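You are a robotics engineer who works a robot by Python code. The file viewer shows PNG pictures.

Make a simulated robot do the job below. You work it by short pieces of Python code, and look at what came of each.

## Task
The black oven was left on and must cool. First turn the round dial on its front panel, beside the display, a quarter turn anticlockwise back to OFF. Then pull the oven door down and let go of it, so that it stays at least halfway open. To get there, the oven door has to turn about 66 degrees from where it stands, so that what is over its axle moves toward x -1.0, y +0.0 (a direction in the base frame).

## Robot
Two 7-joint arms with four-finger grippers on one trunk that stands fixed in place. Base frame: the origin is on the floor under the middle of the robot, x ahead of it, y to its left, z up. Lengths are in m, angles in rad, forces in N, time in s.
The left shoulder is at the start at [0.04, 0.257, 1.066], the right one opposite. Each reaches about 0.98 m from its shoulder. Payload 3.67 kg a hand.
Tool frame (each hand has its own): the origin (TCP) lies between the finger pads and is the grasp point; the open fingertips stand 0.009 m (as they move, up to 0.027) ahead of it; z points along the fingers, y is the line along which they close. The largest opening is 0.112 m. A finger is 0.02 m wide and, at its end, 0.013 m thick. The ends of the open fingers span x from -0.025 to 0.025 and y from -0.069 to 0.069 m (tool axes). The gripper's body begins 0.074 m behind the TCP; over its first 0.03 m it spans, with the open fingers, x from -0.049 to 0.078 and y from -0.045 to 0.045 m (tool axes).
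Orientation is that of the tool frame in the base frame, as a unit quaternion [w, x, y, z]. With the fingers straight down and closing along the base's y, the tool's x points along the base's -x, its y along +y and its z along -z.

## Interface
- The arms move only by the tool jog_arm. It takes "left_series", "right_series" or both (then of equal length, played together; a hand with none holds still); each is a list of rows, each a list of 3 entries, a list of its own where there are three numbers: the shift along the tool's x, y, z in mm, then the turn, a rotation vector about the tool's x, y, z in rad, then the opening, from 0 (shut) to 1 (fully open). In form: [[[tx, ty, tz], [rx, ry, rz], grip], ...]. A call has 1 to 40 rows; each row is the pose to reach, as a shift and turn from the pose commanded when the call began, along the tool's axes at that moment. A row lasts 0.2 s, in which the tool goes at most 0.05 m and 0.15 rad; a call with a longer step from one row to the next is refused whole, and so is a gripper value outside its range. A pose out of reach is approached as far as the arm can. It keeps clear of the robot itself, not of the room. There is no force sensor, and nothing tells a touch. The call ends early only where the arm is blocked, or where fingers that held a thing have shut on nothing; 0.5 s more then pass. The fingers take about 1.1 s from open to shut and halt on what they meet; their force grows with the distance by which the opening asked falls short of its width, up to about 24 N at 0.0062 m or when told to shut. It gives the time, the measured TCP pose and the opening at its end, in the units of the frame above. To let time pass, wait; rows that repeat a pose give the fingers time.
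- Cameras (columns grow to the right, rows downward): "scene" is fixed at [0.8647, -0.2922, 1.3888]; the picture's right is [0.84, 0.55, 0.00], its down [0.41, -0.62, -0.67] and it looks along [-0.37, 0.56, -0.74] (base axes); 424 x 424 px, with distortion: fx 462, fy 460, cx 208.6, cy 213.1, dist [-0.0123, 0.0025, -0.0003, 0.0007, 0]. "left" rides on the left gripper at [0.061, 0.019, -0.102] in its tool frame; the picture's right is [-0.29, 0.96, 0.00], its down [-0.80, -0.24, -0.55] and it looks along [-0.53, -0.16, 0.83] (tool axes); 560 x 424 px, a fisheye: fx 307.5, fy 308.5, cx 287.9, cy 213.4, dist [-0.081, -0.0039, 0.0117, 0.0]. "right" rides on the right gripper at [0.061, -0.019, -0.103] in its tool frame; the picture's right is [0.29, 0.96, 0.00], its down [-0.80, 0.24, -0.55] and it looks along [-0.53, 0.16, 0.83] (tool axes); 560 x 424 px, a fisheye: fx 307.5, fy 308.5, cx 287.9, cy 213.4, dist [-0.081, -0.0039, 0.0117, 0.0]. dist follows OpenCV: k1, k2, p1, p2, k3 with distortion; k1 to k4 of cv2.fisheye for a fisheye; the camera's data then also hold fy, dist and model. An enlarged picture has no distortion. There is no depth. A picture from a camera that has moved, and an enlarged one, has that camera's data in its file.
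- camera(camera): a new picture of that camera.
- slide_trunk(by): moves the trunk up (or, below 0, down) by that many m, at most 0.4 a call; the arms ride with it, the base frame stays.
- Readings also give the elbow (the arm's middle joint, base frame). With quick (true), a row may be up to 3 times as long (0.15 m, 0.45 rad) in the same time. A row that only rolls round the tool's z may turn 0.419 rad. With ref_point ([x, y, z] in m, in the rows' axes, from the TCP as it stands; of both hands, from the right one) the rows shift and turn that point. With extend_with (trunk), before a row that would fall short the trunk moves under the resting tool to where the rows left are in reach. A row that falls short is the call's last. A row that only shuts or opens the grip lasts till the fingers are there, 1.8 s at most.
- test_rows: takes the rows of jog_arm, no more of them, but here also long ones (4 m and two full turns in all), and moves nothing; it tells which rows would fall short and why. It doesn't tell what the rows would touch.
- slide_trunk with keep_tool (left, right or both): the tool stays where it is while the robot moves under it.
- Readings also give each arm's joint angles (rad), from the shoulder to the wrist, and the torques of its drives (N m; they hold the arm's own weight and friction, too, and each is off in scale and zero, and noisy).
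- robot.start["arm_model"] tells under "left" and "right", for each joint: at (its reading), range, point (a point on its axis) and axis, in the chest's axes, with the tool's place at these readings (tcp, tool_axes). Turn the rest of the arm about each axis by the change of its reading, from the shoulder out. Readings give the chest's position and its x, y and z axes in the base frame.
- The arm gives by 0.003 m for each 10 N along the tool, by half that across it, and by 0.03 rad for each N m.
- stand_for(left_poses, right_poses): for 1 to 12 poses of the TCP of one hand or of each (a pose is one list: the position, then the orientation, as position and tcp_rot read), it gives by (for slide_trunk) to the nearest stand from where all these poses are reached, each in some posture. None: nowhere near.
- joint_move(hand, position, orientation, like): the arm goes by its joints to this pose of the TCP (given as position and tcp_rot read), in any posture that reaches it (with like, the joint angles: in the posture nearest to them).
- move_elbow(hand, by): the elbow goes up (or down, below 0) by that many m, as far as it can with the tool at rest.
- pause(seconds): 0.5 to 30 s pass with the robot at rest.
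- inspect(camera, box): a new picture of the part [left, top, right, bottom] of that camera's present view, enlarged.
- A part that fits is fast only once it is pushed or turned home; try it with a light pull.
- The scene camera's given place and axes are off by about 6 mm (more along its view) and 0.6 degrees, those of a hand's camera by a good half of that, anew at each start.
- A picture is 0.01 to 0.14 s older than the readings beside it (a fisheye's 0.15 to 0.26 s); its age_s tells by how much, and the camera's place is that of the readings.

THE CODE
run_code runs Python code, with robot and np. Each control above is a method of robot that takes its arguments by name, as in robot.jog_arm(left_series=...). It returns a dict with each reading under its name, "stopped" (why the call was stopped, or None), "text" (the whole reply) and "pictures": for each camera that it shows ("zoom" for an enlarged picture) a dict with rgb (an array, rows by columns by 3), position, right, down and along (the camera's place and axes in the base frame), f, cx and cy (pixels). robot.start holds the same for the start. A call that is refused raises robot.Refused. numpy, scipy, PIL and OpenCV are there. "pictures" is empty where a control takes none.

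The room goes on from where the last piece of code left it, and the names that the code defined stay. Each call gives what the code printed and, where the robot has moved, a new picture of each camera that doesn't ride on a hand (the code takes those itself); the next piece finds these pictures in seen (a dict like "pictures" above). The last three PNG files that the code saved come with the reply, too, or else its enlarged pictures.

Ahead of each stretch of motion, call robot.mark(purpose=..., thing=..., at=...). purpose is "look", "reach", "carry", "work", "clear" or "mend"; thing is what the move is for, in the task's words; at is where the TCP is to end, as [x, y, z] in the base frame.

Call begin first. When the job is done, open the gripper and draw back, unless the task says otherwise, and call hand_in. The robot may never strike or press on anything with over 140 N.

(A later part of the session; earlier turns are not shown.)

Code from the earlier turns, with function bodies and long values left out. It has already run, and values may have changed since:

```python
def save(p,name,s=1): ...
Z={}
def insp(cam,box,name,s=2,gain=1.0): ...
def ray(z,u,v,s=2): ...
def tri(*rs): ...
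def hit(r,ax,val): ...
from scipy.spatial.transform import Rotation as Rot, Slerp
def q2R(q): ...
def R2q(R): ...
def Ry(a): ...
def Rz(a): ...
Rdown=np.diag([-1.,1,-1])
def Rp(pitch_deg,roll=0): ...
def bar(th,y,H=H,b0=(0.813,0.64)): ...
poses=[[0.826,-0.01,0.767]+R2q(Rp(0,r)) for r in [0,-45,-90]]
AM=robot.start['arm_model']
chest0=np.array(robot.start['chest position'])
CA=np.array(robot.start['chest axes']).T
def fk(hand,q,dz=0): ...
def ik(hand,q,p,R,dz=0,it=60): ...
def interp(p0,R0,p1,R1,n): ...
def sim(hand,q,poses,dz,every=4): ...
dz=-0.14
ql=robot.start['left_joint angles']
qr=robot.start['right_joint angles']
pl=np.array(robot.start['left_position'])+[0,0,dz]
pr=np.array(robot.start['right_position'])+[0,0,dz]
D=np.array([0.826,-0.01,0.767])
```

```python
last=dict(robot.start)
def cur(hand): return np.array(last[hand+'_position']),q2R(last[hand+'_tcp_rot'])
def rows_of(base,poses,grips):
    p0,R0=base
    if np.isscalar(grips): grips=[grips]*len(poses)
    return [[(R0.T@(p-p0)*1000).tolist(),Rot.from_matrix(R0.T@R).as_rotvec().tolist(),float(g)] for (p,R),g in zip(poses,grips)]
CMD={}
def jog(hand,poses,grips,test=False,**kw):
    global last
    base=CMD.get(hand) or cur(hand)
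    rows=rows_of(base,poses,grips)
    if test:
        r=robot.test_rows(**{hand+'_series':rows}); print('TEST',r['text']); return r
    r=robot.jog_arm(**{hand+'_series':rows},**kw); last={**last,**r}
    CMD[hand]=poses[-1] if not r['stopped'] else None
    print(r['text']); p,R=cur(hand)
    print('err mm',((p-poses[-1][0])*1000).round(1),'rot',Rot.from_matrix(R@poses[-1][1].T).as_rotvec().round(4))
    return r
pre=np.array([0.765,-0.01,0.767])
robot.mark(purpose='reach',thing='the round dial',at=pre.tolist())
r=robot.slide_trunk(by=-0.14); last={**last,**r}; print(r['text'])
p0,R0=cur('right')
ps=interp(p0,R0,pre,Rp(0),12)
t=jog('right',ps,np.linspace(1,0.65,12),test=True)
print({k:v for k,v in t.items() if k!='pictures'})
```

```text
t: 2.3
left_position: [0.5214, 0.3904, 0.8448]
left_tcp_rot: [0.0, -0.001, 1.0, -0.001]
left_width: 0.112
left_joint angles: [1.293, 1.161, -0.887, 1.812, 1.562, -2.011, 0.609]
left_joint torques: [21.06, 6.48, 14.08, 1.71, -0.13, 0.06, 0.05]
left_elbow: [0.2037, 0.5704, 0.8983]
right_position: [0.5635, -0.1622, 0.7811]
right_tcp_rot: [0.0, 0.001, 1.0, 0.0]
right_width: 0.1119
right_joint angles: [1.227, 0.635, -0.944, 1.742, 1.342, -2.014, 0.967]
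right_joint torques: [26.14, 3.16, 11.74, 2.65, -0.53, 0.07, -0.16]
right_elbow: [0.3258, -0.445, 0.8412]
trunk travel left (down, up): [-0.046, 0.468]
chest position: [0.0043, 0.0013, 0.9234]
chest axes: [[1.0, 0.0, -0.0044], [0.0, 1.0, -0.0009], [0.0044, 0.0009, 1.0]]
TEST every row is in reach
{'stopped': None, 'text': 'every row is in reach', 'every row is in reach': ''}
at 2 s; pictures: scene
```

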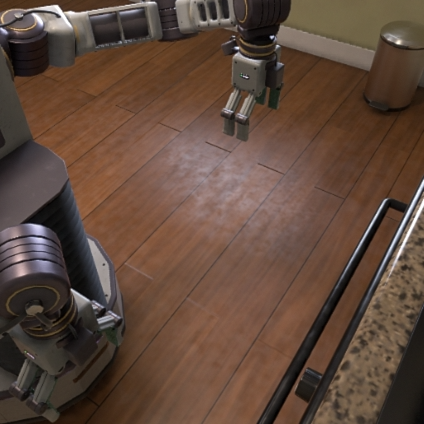

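```python
P1={c:robot.camera(camera=c)['pictures'][c] for c in ['left','right']}
insp('right',[200,150,330,310],'rh1',gain=1.8)
insp('left',[340,140,470,310],'lh1',gain=1.8)
jog('right',ps,np.linspace(1,0.65,12))
P2=robot.camera(camera='right')['pictures']['right']; save(P2,'right.png',1.6)
import cv2
def proj(c,p):
    d=np.array(p)-c['position']; x,y,z=d@c['right'],d@c['down'],d@c['along']
    if c.get('model')=='fisheye':
        r=np.hypot(x,y);th=np.arctan2(r,z);k=c['dist'];td=th*(1+k[0]*th**2+k[1]*th**4+k[2]*th**6+k[3]*th**8)
        return np.array([c['cx']+c['f']*td*x/r,c['cy']+c['fy']*td*y/r])
    return np.array([c['cx']+c['f']*x/z,c['cy']+c.get('fy',c['f'])*y/z])
u=proj(P2,[0.84,-0.01,0.767]);print(u)
insp('right',[int(u[0]-80),int(u[1]-80),int(u[0]+80),int(u[1]+80)],'rd2',gain=1.6)
```

```text
rh1 (560, 560, 3) {'position': array([ 0.5025, -0.1797,  0.8854]), 'right': array([-0.2869,  0.958 , -0.001 ]), 'down': array([0.7975, 0.2394, 0.5538]), 'along': array([ 0.5307,  0.1582, -0.8327]), 'f': 1007.8, 'cx': 363.1, 'cy': 218.2, 'age_s': 0.238}
lh1 (560, 560, 3) {'position': array([0.4596, 0.4087, 0.9466]), 'right': array([ 0.289 ,  0.9574, -0.0016]), 'down': array([ 0.798 , -0.24  ,  0.5528]), 'along': array([ 0.5289, -0.161 , -0.8333]), 'f': 821.7, 'cx': -94.8, 'cy': 238.3, 'age_s': 0.173}
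t: 6.0
left_position: [0.521, 0.3882, 0.8442]
left_tcp_rot: [0.0, -0.001, 1.0, -0.001]
left_width: 0.112
left_joint angles: [1.29, 1.162, -0.887, 1.813, 1.56, -2.007, 0.611]
left_joint torques: [21.36, 5.9, 14.24, 1.35, -0.08, -0.12, 0.12]
left_elbow: [0.2038, 0.5684, 0.9006]
right_position: [0.7619, -0.0093, 0.7681]
right_tcp_rot: [0.707, 0.001, 0.707, -0.001]
right_width: 0.0729
right_joint angles: [1.183, 0.405, -1.464, 1.581, -0.379, -1.166, 1.625]
right_joint torques: [28.59, 0.27, 13.46, 4.4, -1.89, 0.0, -0.14]
right_elbow: [0.3548, -0.3651, 0.7994]
right joints allow a turn about the tool's z of: [2.094, -5.411]
trunk travel left (down, up): [-0.046, 0.468]
chest position: [0.0037, 0.0018, 0.9238]
chest axes: [[1.0, 0.0, -0.0047], [0.0, 1.0, -0.0015], [0.0047, 0.0015, 1.0]]
err mm [-3.1  0.7  1.1] rot [ 0.     -0.     -0.0028]
[289.59351768 135.19340484]
rd2 (560, 560, 3) {'position': array([ 0.6586, -0.029 ,  0.7074]), 'right': array([ 5.000e-04,  9.574e-01, -2.891e-01]), 'down': array([-0.5538,  0.2409,  0.7971]), 'along': array([0.8327, 0.1598, 0.5302]), 'f': 920.5, 'cx': 275.8, 'cy': 553.9, 'age_s': 0.241}
at 6 s; pictures: scene, lh1.png, right.png, rd2.png
```

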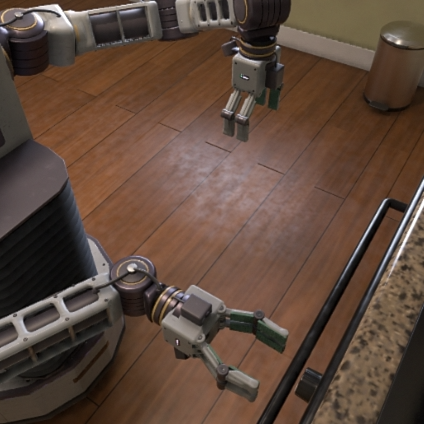

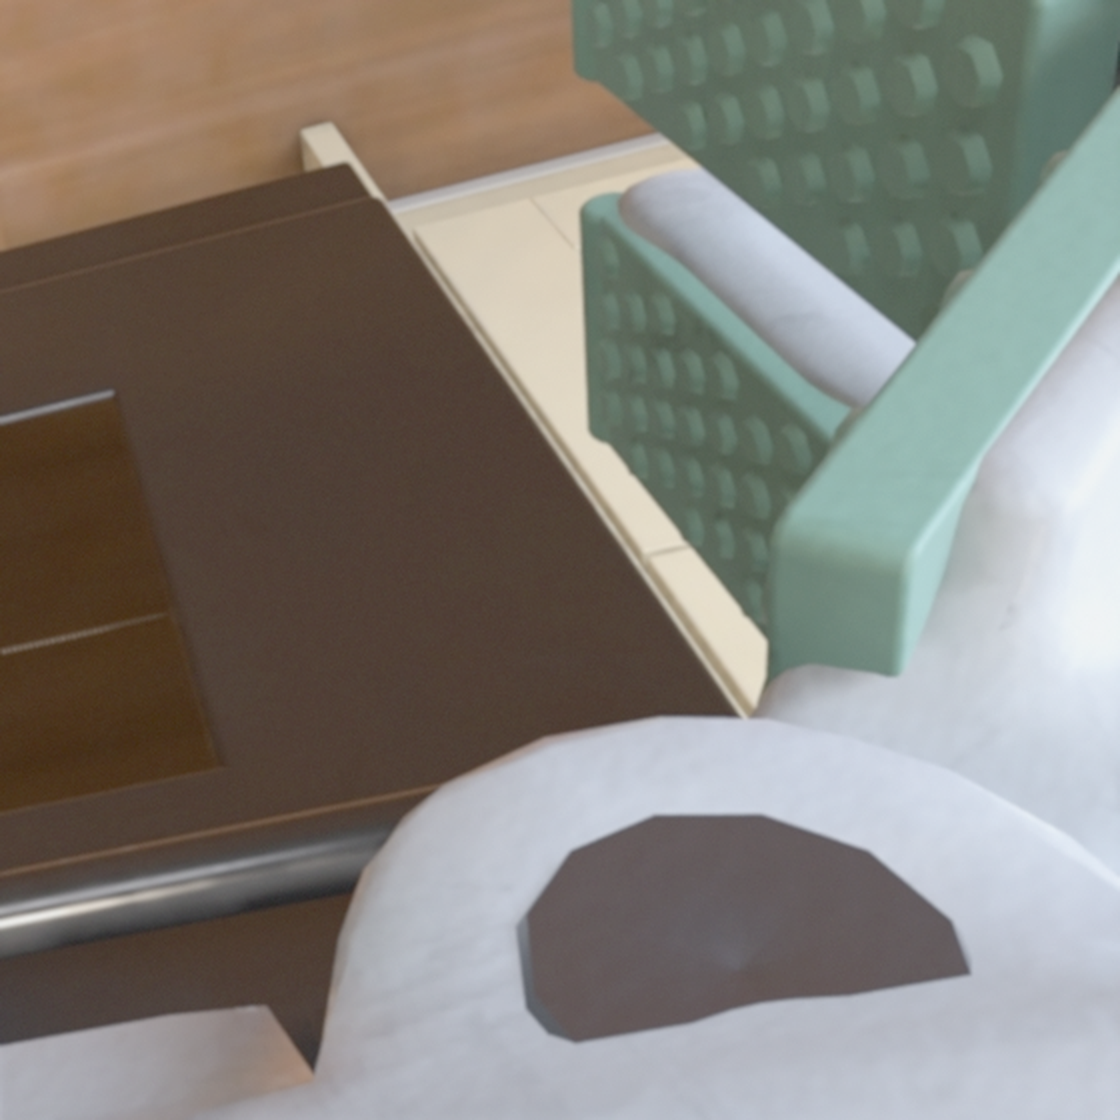

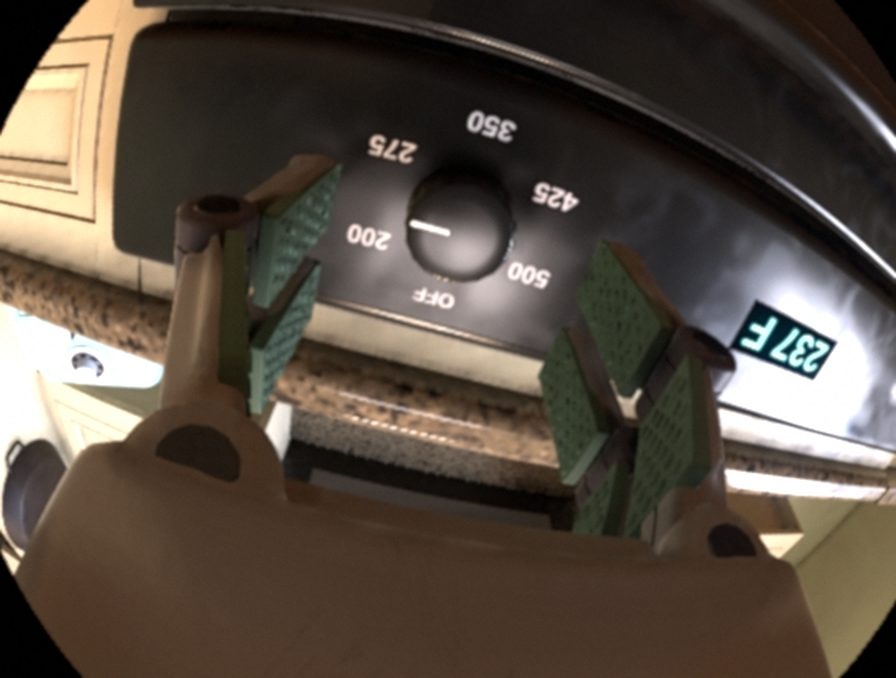

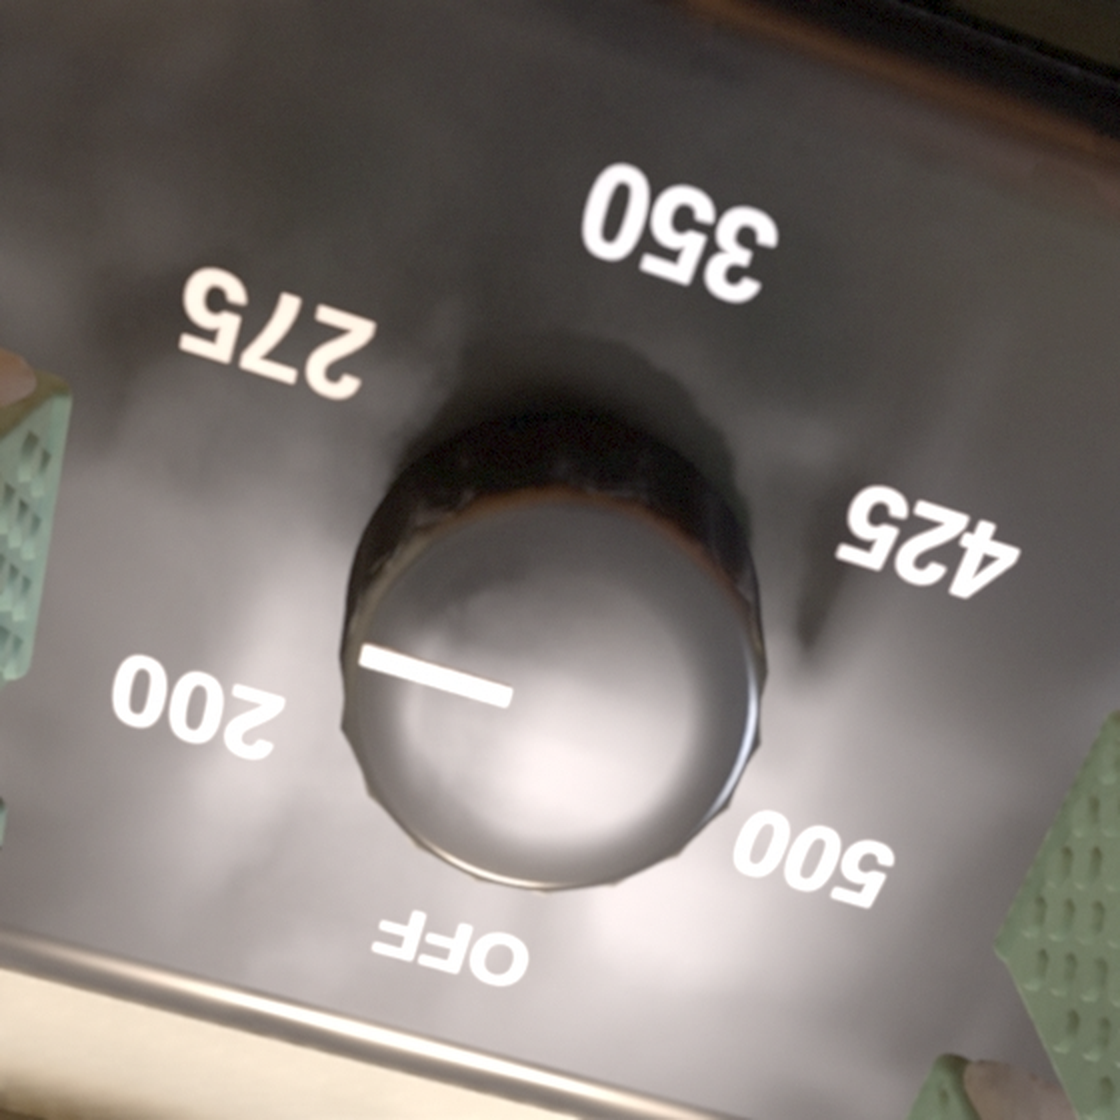

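```python
a,b=Z['rd'],Z['rd2']
print('ptr outer',tri(ray(a,466,600),ray(b,361,655)))
print('ptr inner',tri(ray(a,569,617),ray(b,511,698)))
print('0 of 350',tri(ray(a,461,480),ray(b,614,213)))
print('5 of 275',tri(ray(a,252,548),ray(b,213,316)))
print('4 tip',tri(ray(a,789,652),ray(b,1018,552)))
xp=0.855
L={'OFF':(451,948),'200':(198,706),'275':(277,333),'350':(680,233),'425':(927,541),'500':(814,858)}
pts=np.array([hit(ray(b,*v),0,xp) for v in L.values()]);print(pts,pts.mean(0))
xf=0.832
rim=[(570,491),(470,508),(400,560),(352,650),(360,760),(420,843),(545,890),(678,852),(757,740),(750,620),(690,538)]
pts=np.array([hit(ray(b,*v),0,xf) for v in rim])[:,1:]
s=np.linalg.lstsq(np.c_[2*pts,np.ones(len(pts))],(pts**2).sum(1),rcond=None)[0];print('rim',s[:2],np.sqrt(s[2]+s[0]**2+s[1]**2))
insp('scene',[215,300,335,420],'s2',s=2.5,gain=1.6)
insp('right',[140,70,430,320],'rf2',gain=1.8)
```

```text
ptr outer (array([ 0.8266, -0.0289,  0.7705]), [0.0001, 0.0001])
ptr inner (array([ 0.8262, -0.0142,  0.7703]), [0.0, 0.0])
0 of 350 (array([ 0.8505, -0.0161,  0.7305]), [0.0002, 0.0002])
5 of 275 (array([ 0.8499, -0.0506,  0.7503]), [0.0001, 0.0001])
4 tip (array([0.8515, 0.0342, 0.749 ]), [0.0003, 0.0003])
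[[ 0.855  -0.0098  0.8137]
 [ 0.855  -0.0449  0.7922]
 [ 0.855  -0.0446  0.7512]
 [ 0.855  -0.009   0.7309]
 [ 0.855   0.0259  0.7516]
 [ 0.855   0.0279  0.7897]] [ 0.855      -0.00908333  0.77155   ]
rim [-0.00929916  0.77176759] 0.02053271158030676
s2 (424, 424, 3) {'position': array([ 0.8647, -0.2922,  1.3888]), 'right': array([0.8369, 0.5473, 0.    ]), 'down': array([ 0.4059, -0.6206, -0.6709]), 'along': array([-0.3672,  0.5615, -0.7415]), 'f': 1616.7, 'cx': -21.0, 'cy': -305.8, 'age_s': 0.095}
rf2 (560, 560, 3) {'position': array([ 0.6586, -0.029 ,  0.7074]), 'right': array([ 5.000e-04,  9.574e-01, -2.891e-01]), 'down': array([-0.5538,  0.2409,  0.7971]), 'along': array([0.8327, 0.1598, 0.5302]), 'f': 477.9, 'cx': 286.9, 'cy': 321.0, 'age_s': 0.241}
at 6 s; pictures: s2.png, rf2.png
```

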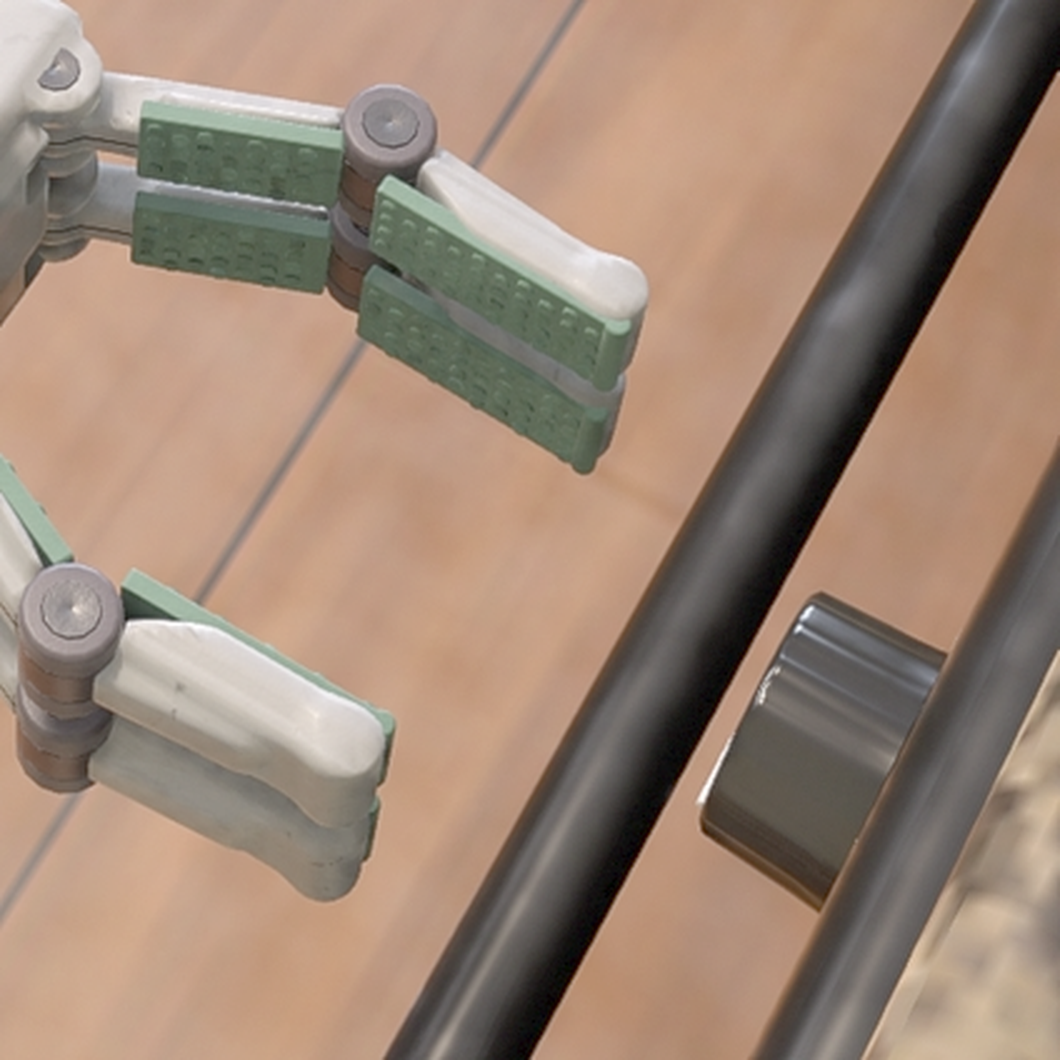

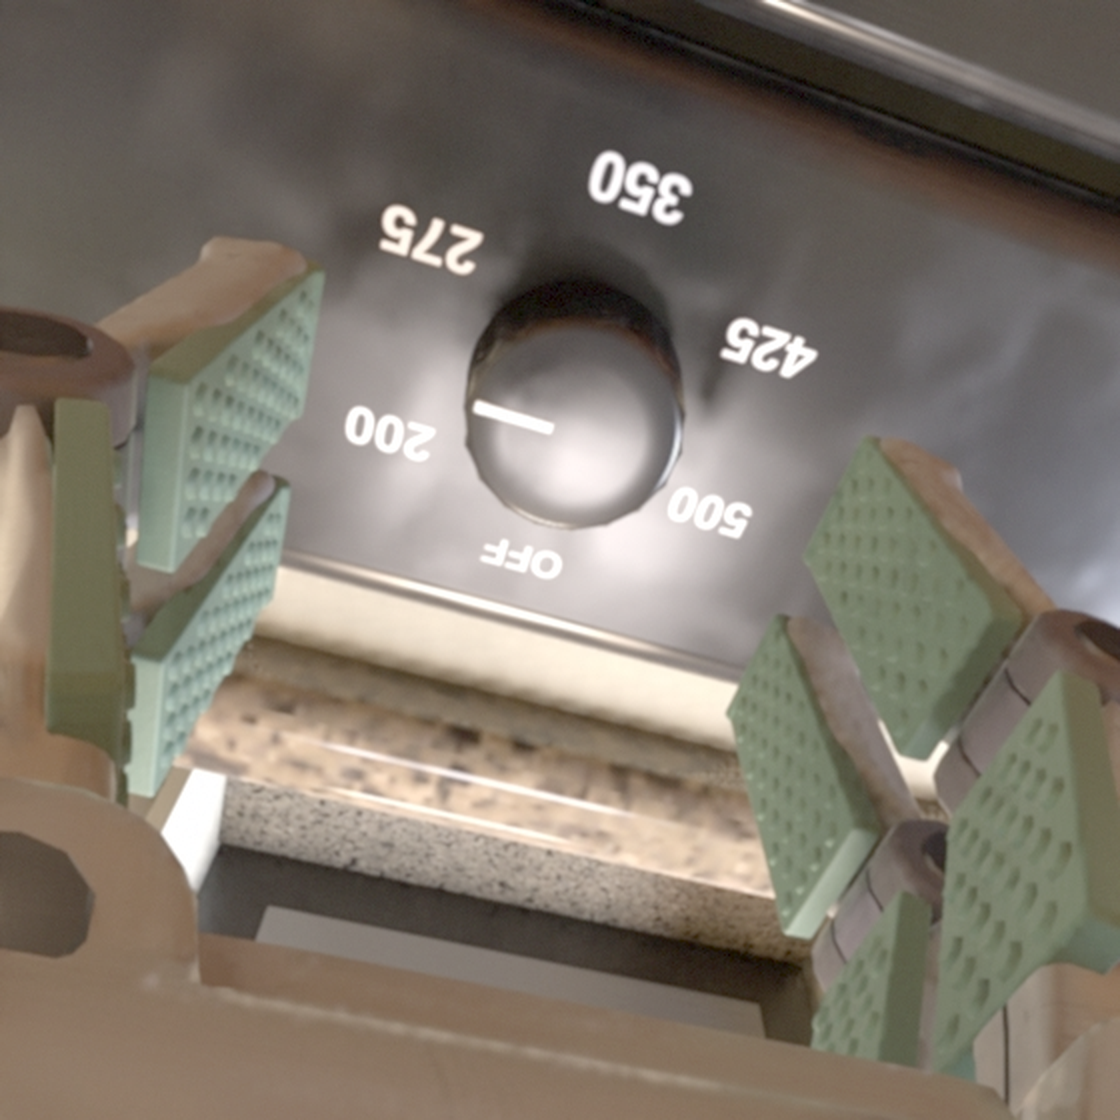

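```python
c=Z['rf2'];p,R=cur('right');w=last['right_width']/2
obs=[((325,272),0.025,-w),((304,414),0.005,-w),((291,487),-0.005,-w),((273,596),-0.025,-w),((866,440),0.025,w),((804,556),0.005,w),((777,617),-0.005,w),((727,712),-0.025,w)]
for zt in [0.020,0.022,0.024]:
    out=[]
    for uv,x,y in obs:
        o,d=ray(c,*uv);o=R.T@(o-p);d=R.T@d
        out.append((hit((o,d),2,zt)[:2]-[x,y])*1000)
    print(zt,np.round(out,1).tolist(),np.mean(out,0))
s=Z['s2']
for uv,x,y in [((622,322),-0.025,w),((585,473),0.025,w),((395,712),-0.025,-w)]:
    q=p+R@[x,y,0.022]; print(q.round(4),hit(ray(s,*uv,s=2.5),2,q[2]))
for uv in [(812,596),(700,826),(945,655),(822,910)]: print(hit(ray(s,*uv,s=2.5),2,0.77))
```

```text
0.02 [[0.8, -4.7], [1.9, -4.7], [0.8, -4.9], [2.2, -5.2], [0.2, -4.1], [1.4, -4.7], [0.5, -4.3], [1.3, -4.7]] [ 1.1375 -4.6625]
0.022 [[0.2, -5.0], [1.0, -5.0], [-0.3, -5.3], [0.9, -5.5], [-0.3, -3.2], [0.5, -3.9], [-0.5, -3.4], [-0.1, -3.9]] [ 0.175 -4.4  ]
0.024 [[-0.3, -5.4], [0.2, -5.3], [-1.3, -5.6], [-0.5, -5.9], [-0.9, -2.4], [-0.4, -3.0], [-1.6, -2.6], [-1.4, -3.0]] [-0.775 -4.15 ]
[0.784  0.0271 0.7931] [0.788  0.0219 0.7931]
[0.784  0.0271 0.7431] [0.7889 0.02   0.7431]
[ 0.7838 -0.0458  0.7931] [ 0.7883 -0.0534  0.7931]
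[0.8316 0.0083 0.77  ]
[ 0.8328 -0.0342  0.77  ]
[0.8531 0.0109 0.77  ]
[ 0.8537 -0.0355  0.77  ]
at 6 s; pictures: none, as the robot has not moved
```

```python
G=np.array([0.820,-0.0055,0.7698])
CMD['right']=(cur('right')[0],Rp(0))
robot.mark(purpose='reach',thing='the round dial',at=G.tolist())
p0=CMD['right'][0]
ps=[(p0+(G-p0)*[t,min(1,1.5*t),min(1,1.5*t)],Rp(0)) for t in [0.35,0.65,0.88,1]]
jog('right',ps,[0.62,0.58,0.55,0.55])
insp('scene',[255,330,345,420],'s3',s=2,gain=1.6)
insp('right',[170,80,410,320],'rf3',s=1.6,gain=1.8)
```

```text
t: 7.3
left_position: [0.521, 0.3882, 0.8443]
left_tcp_rot: [0.0, -0.001, 1.0, -0.001]
left_width: 0.112
left_joint angles: [1.292, 1.162, -0.887, 1.815, 1.56, -2.007, 0.611]
left_joint torques: [21.68, 6.0, 14.43, 1.59, 0.0, -0.04, 0.03]
left_elbow: [0.2012, 0.5672, 0.8996]
right_position: [0.8215, -0.0055, 0.7694]
right_tcp_rot: [0.707, 0.001, 0.707, -0.001]
right_width: 0.0616
right_joint angles: [1.223, 0.307, -1.452, 1.347, -0.367, -1.035, 1.648]
right_joint torques: [30.39, 0.12, 12.85, 3.91, -1.79, -0.09, -0.13]
right_elbow: [0.3669, -0.3322, 0.8114]
right joints allow a turn about the tool's z of: [2.094, -5.411]
trunk travel left (down, up): [-0.046, 0.468]
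chest position: [0.0039, 0.0019, 0.9233]
chest axes: [[1.0, 0.0, -0.005], [0.0, 1.0, -0.0016], [0.005, 0.0016, 1.0]]
err mm [ 1.5  0.  -0.4] rot [-0.     -0.     -0.0028]
s3 (424, 424, 3) {'position': array([ 0.8647, -0.2922,  1.3888]), 'right': array([0.8369, 0.5473, 0.    ]), 'down': array([ 0.4059, -0.6206, -0.6709]), 'along': array([-0.3672,  0.5615, -0.7415]), 'f': 2152.7, 'cx': -214.8, 'cy': -547.7, 'age_s': 0.107}
rf3 (560, 560, 3) {'position': array([ 0.7193, -0.0236,  0.7102]), 'right': array([ 0.0015,  0.9577, -0.2878]), 'down': array([-0.5509,  0.241 ,  0.799 ]), 'along': array([0.8345, 0.1574, 0.528 ]), 'f': 611.1, 'cx': 274.1, 'cy': 315.4, 'age_s': 0.253}
at 7 s; pictures: scene, s3.png, rf3.png
```

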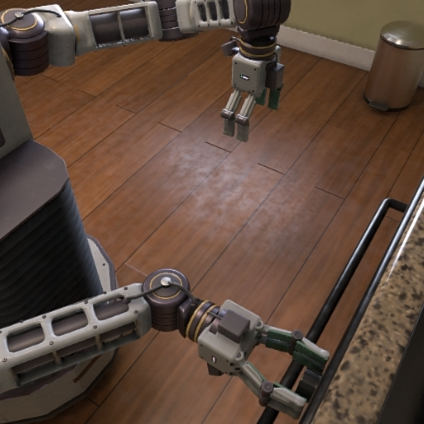

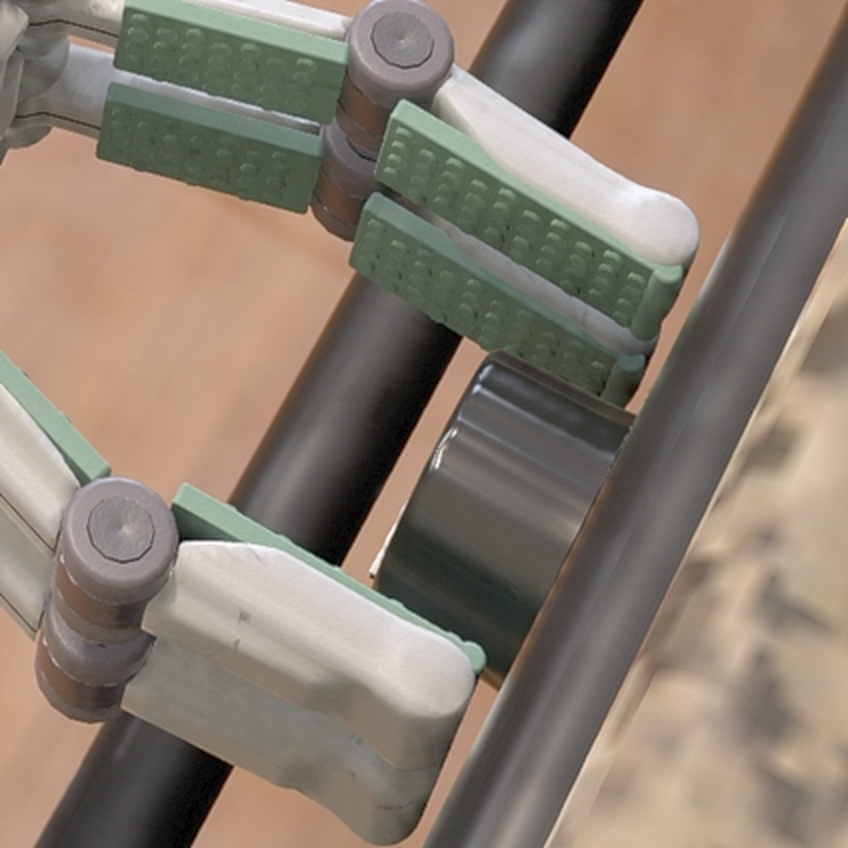

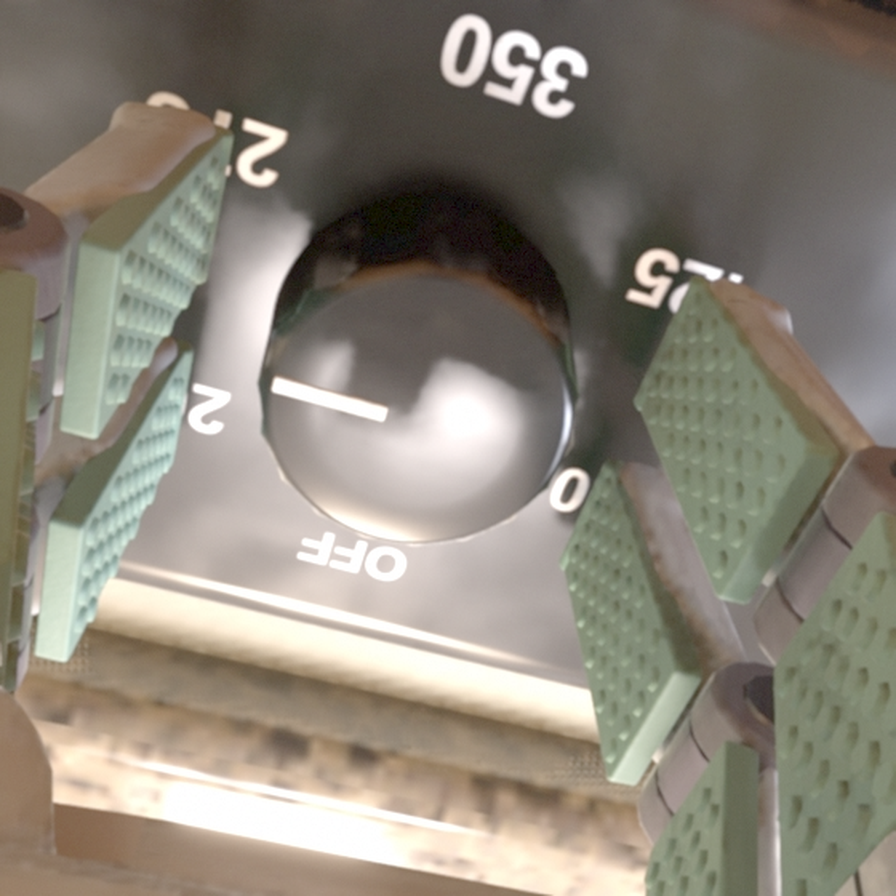

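```python
c=Z['rf3'];p,R=cur('right');w=last['right_width']/2
print('ptr inner',tri(ray(Z['rd'],569,617),ray(c,387,414,s=1.6)),tri(ray(Z['rd2'],511,698),ray(c,387,414,s=1.6)))
print('0',tri(ray(Z['rd'],461,480),ray(c,466,51,s=1.6)))
print('O',tri(ray(Z['rd2'],499,959),ray(c,384,563,s=1.6)))
rim=[(425,260),(330,282),(272,345),(262,430),(315,508),(415,545),(518,515),(575,415),(560,335),(500,280)]
pts=np.array([hit(ray(c,*v,s=1.6),0,0.8285) for v in rim])[:,1:]
s=np.linalg.lstsq(np.c_[2*pts,np.ones(len(pts))],(pts**2).sum(1),rcond=None)[0];print('rim',s[:2],np.sqrt(s[2]+s[0]**2+s[1]**2))
obs=[((234,137),0.025,-w),((207,280),0.005,-w),((194,350),-0.005,-w),((694,280),0.025,w),((634,403),0.005,w),((607,464),-0.005,w),((560,565),-0.025,w)]
for zt in [0.023,0.025]:
    out=[]
    for uv,x,y in obs:
        o,d=ray(c,*uv,s=1.6);o=R.T@(o-p);d=R.T@d
        out.append((hit((o,d),2,zt)[:2]-[x,y])*1000)
    print(zt,np.round(out,1).tolist(),np.mean(out,0))
print(hit(ray(Z['s3'],682,272),2,0.7944),hit(ray(Z['s3'],487,660),2,0.7944))
```

```text
ptr inner (array([ 0.8288, -0.0131,  0.7682]), [0.0001, 0.0001]) (array([ 0.8491, -0.0117,  0.7789]), [0.0004, 0.0004])
0 (array([ 0.853 , -0.015 ,  0.7284]), [0.0002, 0.0002])
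O (array([ 0.8707, -0.0016,  0.8219]), [0.0002, 0.0002])
rim [-0.00938679  0.76700379] 0.020097387875959553
0.023 [[-0.3, -3.3], [0.5, -3.5], [-0.1, -3.6], [-0.9, -3.0], [-0.2, -3.4], [-0.8, -3.3], [-0.5, -3.3]] [-0.32857143 -3.34285714]
0.025 [[-0.9, -3.6], [-0.4, -3.8], [-1.1, -3.9], [-1.4, -2.3], [-1.0, -2.7], [-1.8, -2.5], [-1.8, -2.6]] [-1.2        -3.05714286]
[0.8508 0.0227 0.7944] [ 0.8508 -0.0433  0.7944]
at 7 s; pictures: none, as the robot has not moved
```

```python
G2=G+[-0.0015,-0.0005,-0.0032]
robot.mark(purpose='reach',thing='the round dial',at=G2.tolist())
jog('right',[(G2,Rp(0)),(G2,Rp(0))],[0.47,0.0])
insp('scene',[255,330,345,420],'s4',s=2,gain=1.6)
insp('right',[170,80,410,320],'rf4',s=1.6,gain=1.8)
```

```text
t: 8.3
left_position: [0.5211, 0.388, 0.8442]
left_tcp_rot: [0.0, -0.001, 1.0, -0.001]
left_width: 0.112
left_joint angles: [1.292, 1.162, -0.887, 1.815, 1.56, -2.007, 0.611]
left_joint torques: [21.45, 5.78, 14.09, 1.1, -0.12, 0.0, 0.0]
left_elbow: [0.2012, 0.5672, 0.8996]
right_position: [0.8201, -0.0052, 0.7659]
right_tcp_rot: [0.708, 0.0, 0.706, 0.0]
right_width: 0.0405
right_joint angles: [1.213, 0.307, -1.454, 1.347, -0.382, -1.035, 1.658]
right_joint torques: [30.28, -0.55, 13.78, 3.72, -2.06, -0.41, -0.18]
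right_elbow: [0.3632, -0.3295, 0.8055]
right joints allow a turn about the tool's z of: [2.094, -5.411]
trunk travel left (down, up): [-0.046, 0.468]
chest position: [0.0039, 0.0018, 0.9233]
chest axes: [[1.0, -0.0001, -0.005], [0.0001, 1.0, -0.0016], [0.005, 0.0016, 1.0]]
err mm [ 1.6  0.8 -0.7] rot [ 0.     -0.0028  0.    ]
s4 (424, 424, 3) {'position': array([ 0.8647, -0.2922,  1.3888]), 'right': array([0.8369, 0.5473, 0.    ]), 'down': array([ 0.4059, -0.6206, -0.6709]), 'along': array([-0.3672,  0.5615, -0.7415]), 'f': 2152.7, 'cx': -214.8, 'cy': -547.7, 'age_s': 0.095}
rf4 (560, 560, 3) {'position': array([ 0.7165, -0.0223,  0.7048]), 'right': array([ 0.001 ,  0.9575, -0.2886]), 'down': array([-0.554 ,  0.2408,  0.797 ]), 'along': array([0.8325, 0.1591, 0.5307]), 'f': 611.1, 'cx': 274.1, 'cy': 315.4, 'age_s': 0.242}
at 8 s; pictures: scene, s4.png, rf4.png
```

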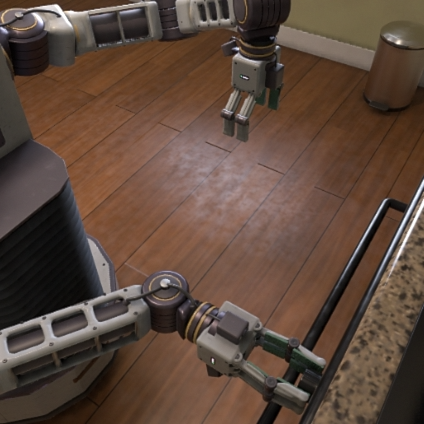

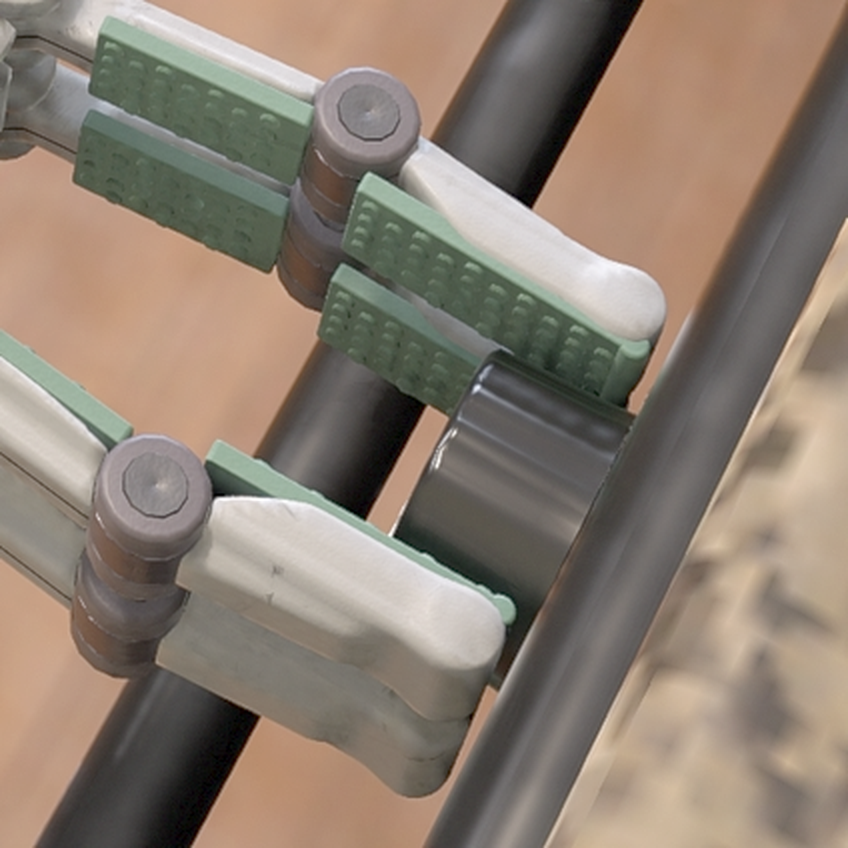

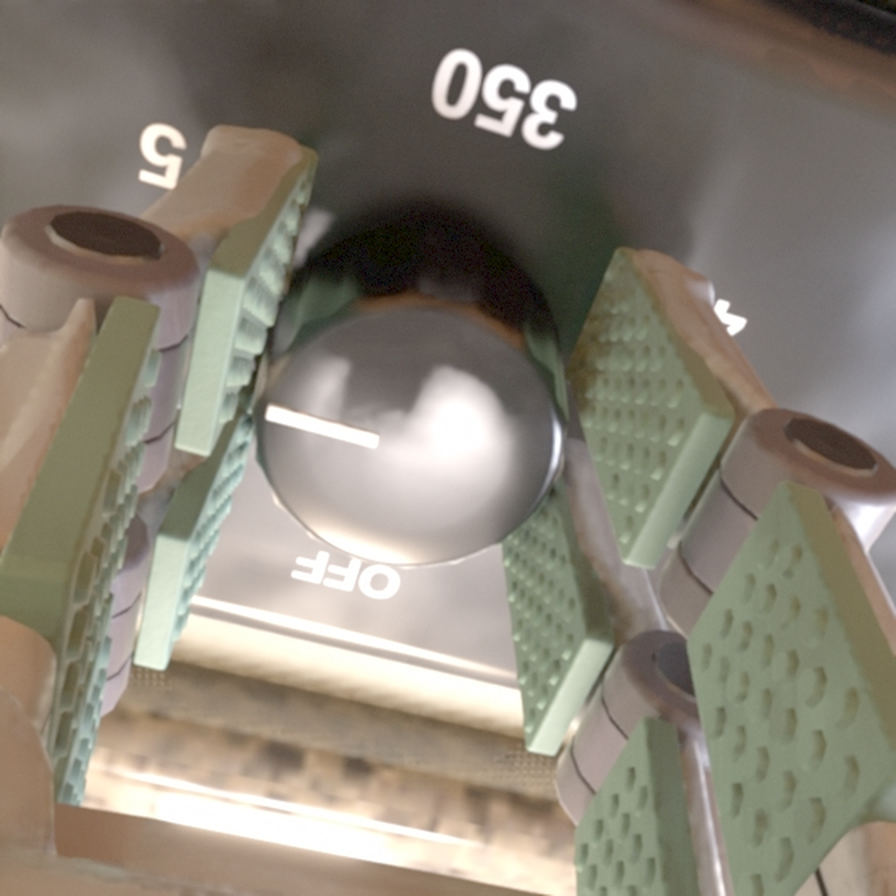

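```python
robot.mark(purpose='work',thing='the round dial',at=G2.tolist())
ps=[(G2,Rp(0,-a)) for a in [8,20,33,46,59,71,81,87,90.5]]
t=jog('right',ps,0,test=True)
if 'every row' in t['text']:
    jog('right',ps,0)
    insp('scene',[255,330,345,420],'s5',s=2,gain=1.6)
    insp('right',[170,80,410,320],'rf5',s=1.6,gain=1.8)
    save(robot.camera(camera='right')['pictures']['right'],'right.png',1.6)
```

```text
TEST every row is in reach
t: 10.5
left_position: [0.5228, 0.3889, 0.844]
left_tcp_rot: [0.0, -0.001, 1.0, -0.001]
left_width: 0.112
left_joint angles: [1.292, 1.159, -0.887, 1.812, 1.56, -2.009, 0.611]
left_joint torques: [21.45, 6.41, 14.14, 1.39, -0.1, -0.05, 0.05]
left_elbow: [0.2054, 0.5688, 0.9023]
right_position: [0.8192, -0.0078, 0.768]
right_tcp_rot: [-0.499, 0.499, -0.5, 0.502]
right_width: 0.0405
right_joint angles: [1.545, 0.274, -1.911, 1.351, -0.134, -1.108, 0.387]
right_joint torques: [29.28, -0.88, 12.05, -1.94, -1.71, 0.11, -0.39]
right_elbow: [0.3876, -0.3263, 0.9064]
right joints allow a turn about the tool's z of: [3.665, -3.84]
trunk travel left (down, up): [-0.046, 0.468]
chest position: [0.0038, 0.0005, 0.9232]
chest axes: [[1.0, -0.0001, -0.0044], [0.0, 1.0, -0.0013], [0.0044, 0.0013, 1.0]]
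err mm [ 0.7 -1.8  1.4] rot [ 0.0067 -0.002  -0.004 ]
s5 (424, 424, 3) {'position': array([ 0.8647, -0.2922,  1.3888]), 'right': array([0.8369, 0.5473, 0.    ]), 'down': array([ 0.4059, -0.6206, -0.6709]), 'along': array([-0.3672,  0.5615, -0.7415]), 'f': 2152.7, 'cx': -214.8, 'cy': -547.7, 'age_s': 0.122}
rf5 (560, 560, 3) {'position': array([ 0.7182, -0.0684,  0.7871]), 'right': array([ 6.000e-04, -2.923e-01, -9.563e-01]), 'down': array([-0.5503,  0.7985, -0.2444]), 'along': array([ 0.835 ,  0.5264, -0.1604]), 'f': 611.1, 'cx': 274.1, 'cy': 315.4, 'age_s': 0.235}
at 10 s; pictures: scene, s5.png, rf5.png, right.png
```

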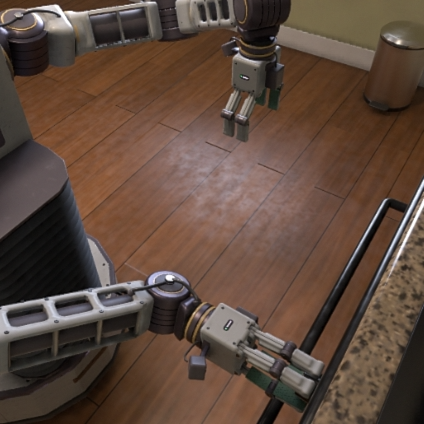

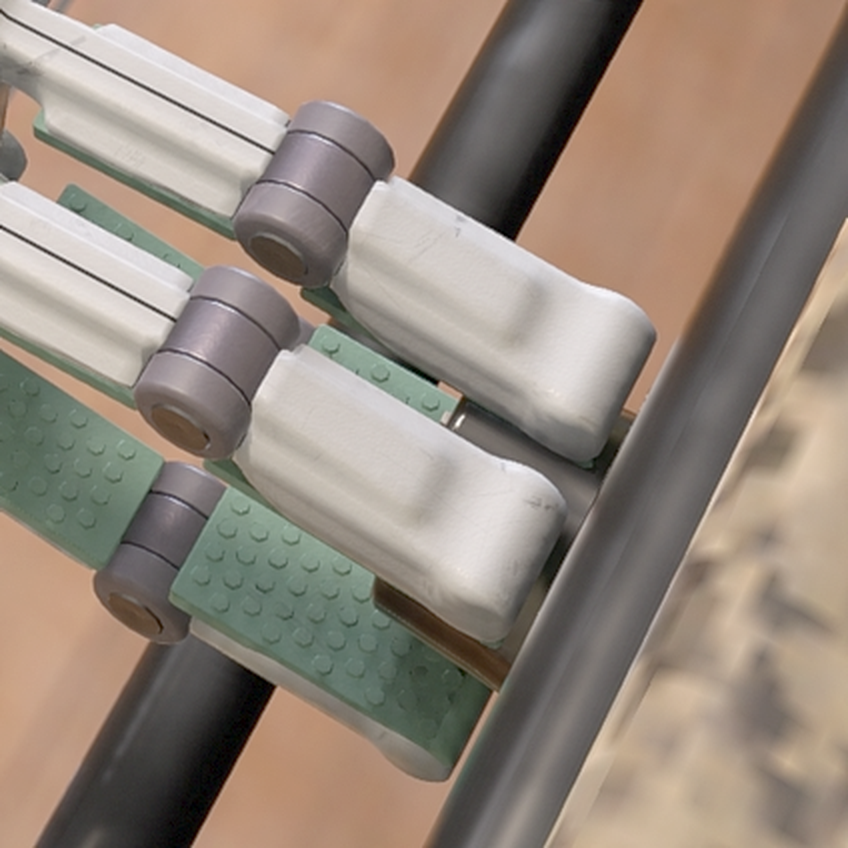

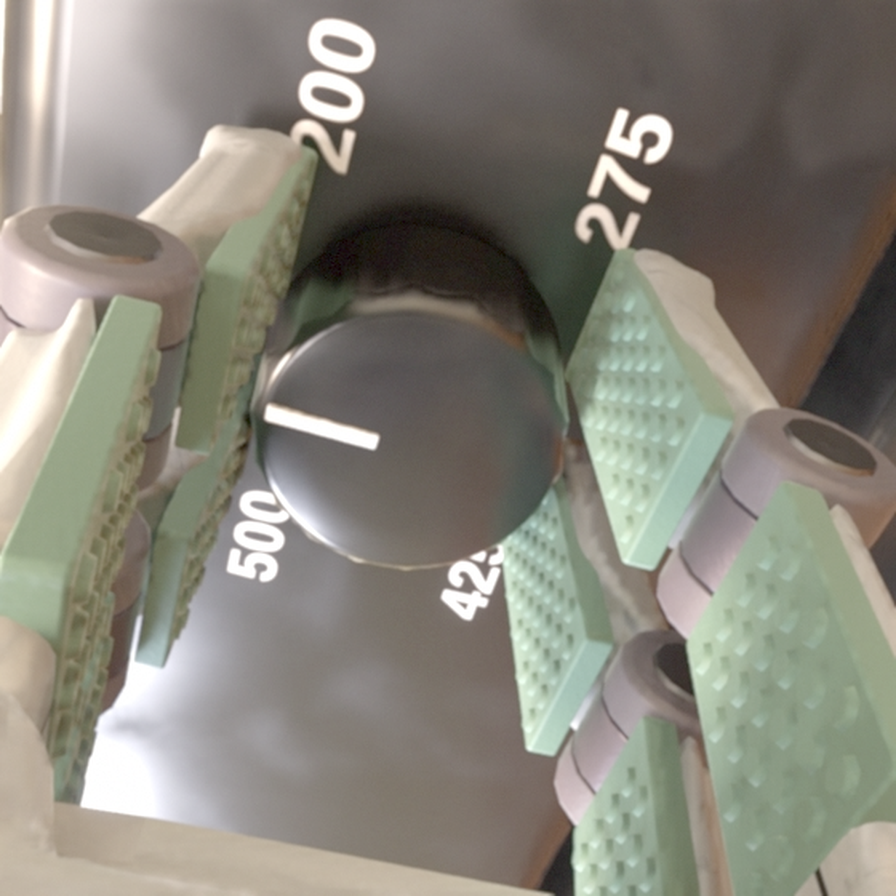

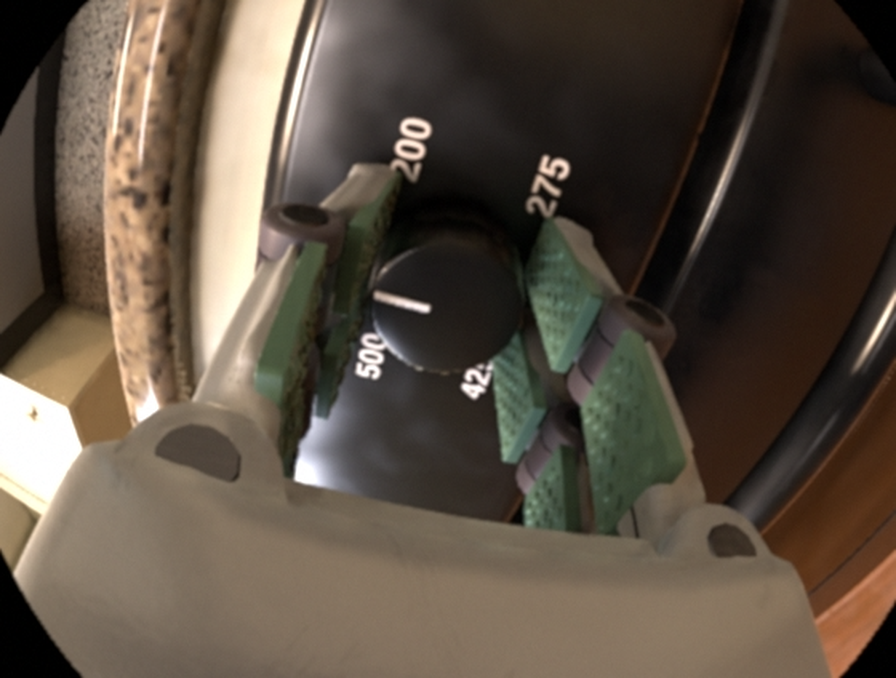

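```python
c=Z['rf5'];a=hit(ray(c,378,441,s=1.6),0,0.827);b=hit(ray(c,266,412,s=1.6),0,0.827);print('pointer angle from up',np.degrees(np.arctan2(-(b-a)[1],(b-a)[2])))
Rc=Rp(0,-90.5); park=np.array([0.64,-0.20,0.80]); Rk=Rz(np.radians(25))@Rp(25,-90.5)
mid=G2+[-0.06,0,0]
ps=[(G2,Rc),(G2+[-0.02,0,0],Rc),(mid,Rc)]
sl=Slerp([0,1],Rot.from_matrix([Rc,Rk]));ctrl=mid+[-0.07,0,0]
for t in np.linspace(0,1,8)[1:]:
    t=t*(1.25-0.25*t)
    ps.append(((1-t)**2*mid+2*t*(1-t)*ctrl+t*t*park,sl(min(t,1)).as_matrix()))
gr=[0.6,0.62]+list(np.linspace(0.66,1,len(ps)-2))
t=jog('right',ps,gr,test=True)
if 'every row' in t['text']:
    robot.mark(purpose='clear',thing='the round dial',at=park.tolist())
    jog('right',ps,gr)
    P3=robot.camera(camera='right')['pictures']['right'];save(P3,'right.png',1.6)
    u=proj(P3,[0.84,0.04,0.767]);print(u)
    insp('right',[int(u[0]-70),int(u[1]-70),int(u[0]+70),int(u[1]+70)],'rd6',s=1.6,gain=1.6)
```

```text
pointer angle from up -0.3951370425074875
TEST every row is in reach
t: 13.2
left_position: [0.5227, 0.3886, 0.844]
left_tcp_rot: [0.0, -0.001, 1.0, -0.001]
left_width: 0.112
left_joint angles: [1.286, 1.159, -0.883, 1.81, 1.559, -2.009, 0.609]
left_joint torques: [21.78, 5.18, 13.95, 0.57, -0.18, -0.14, 0.06]
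left_elbow: [0.2024, 0.5689, 0.8969]
right_position: [0.644, -0.2006, 0.7998]
right_tcp_rot: [-0.451, 0.714, -0.449, 0.291]
right_width: 0.1115
right_joint angles: [2.101, 1.164, -2.227, 2.14, 0.571, -0.473, -0.342]
right_joint torques: [21.11, -4.52, 13.32, -2.08, -1.06, 0.46, -0.21]
right_elbow: [0.1876, -0.5675, 0.9874]
right joints allow a turn about the tool's z of: [3.84, -2.967]
trunk travel left (down, up): [-0.046, 0.468]
chest position: [0.0033, 0.0014, 0.9235]
chest axes: [[1.0, 0.0003, -0.0039], [-0.0003, 1.0, -0.0002], [0.0039, 0.0002, 1.0]]
err mm [ 4.  -0.6 -0.2] rot [-0.0028 -0.0002  0.0013]
[196.54521316 164.60872999]
rd6 (560, 560, 3) {'position': array([ 0.5917, -0.2919,  0.8608]), 'right': array([-0.2387, -0.4424, -0.8645]), 'down': array([-0.8857,  0.4641,  0.0071]), 'along': array([ 0.398 ,  0.7674, -0.5027]), 'f': 968.2, 'cx': 628.8, 'cy': 474.3, 'age_s': 0.244}
at 13 s; pictures: scene, right.png, rd6.png
```

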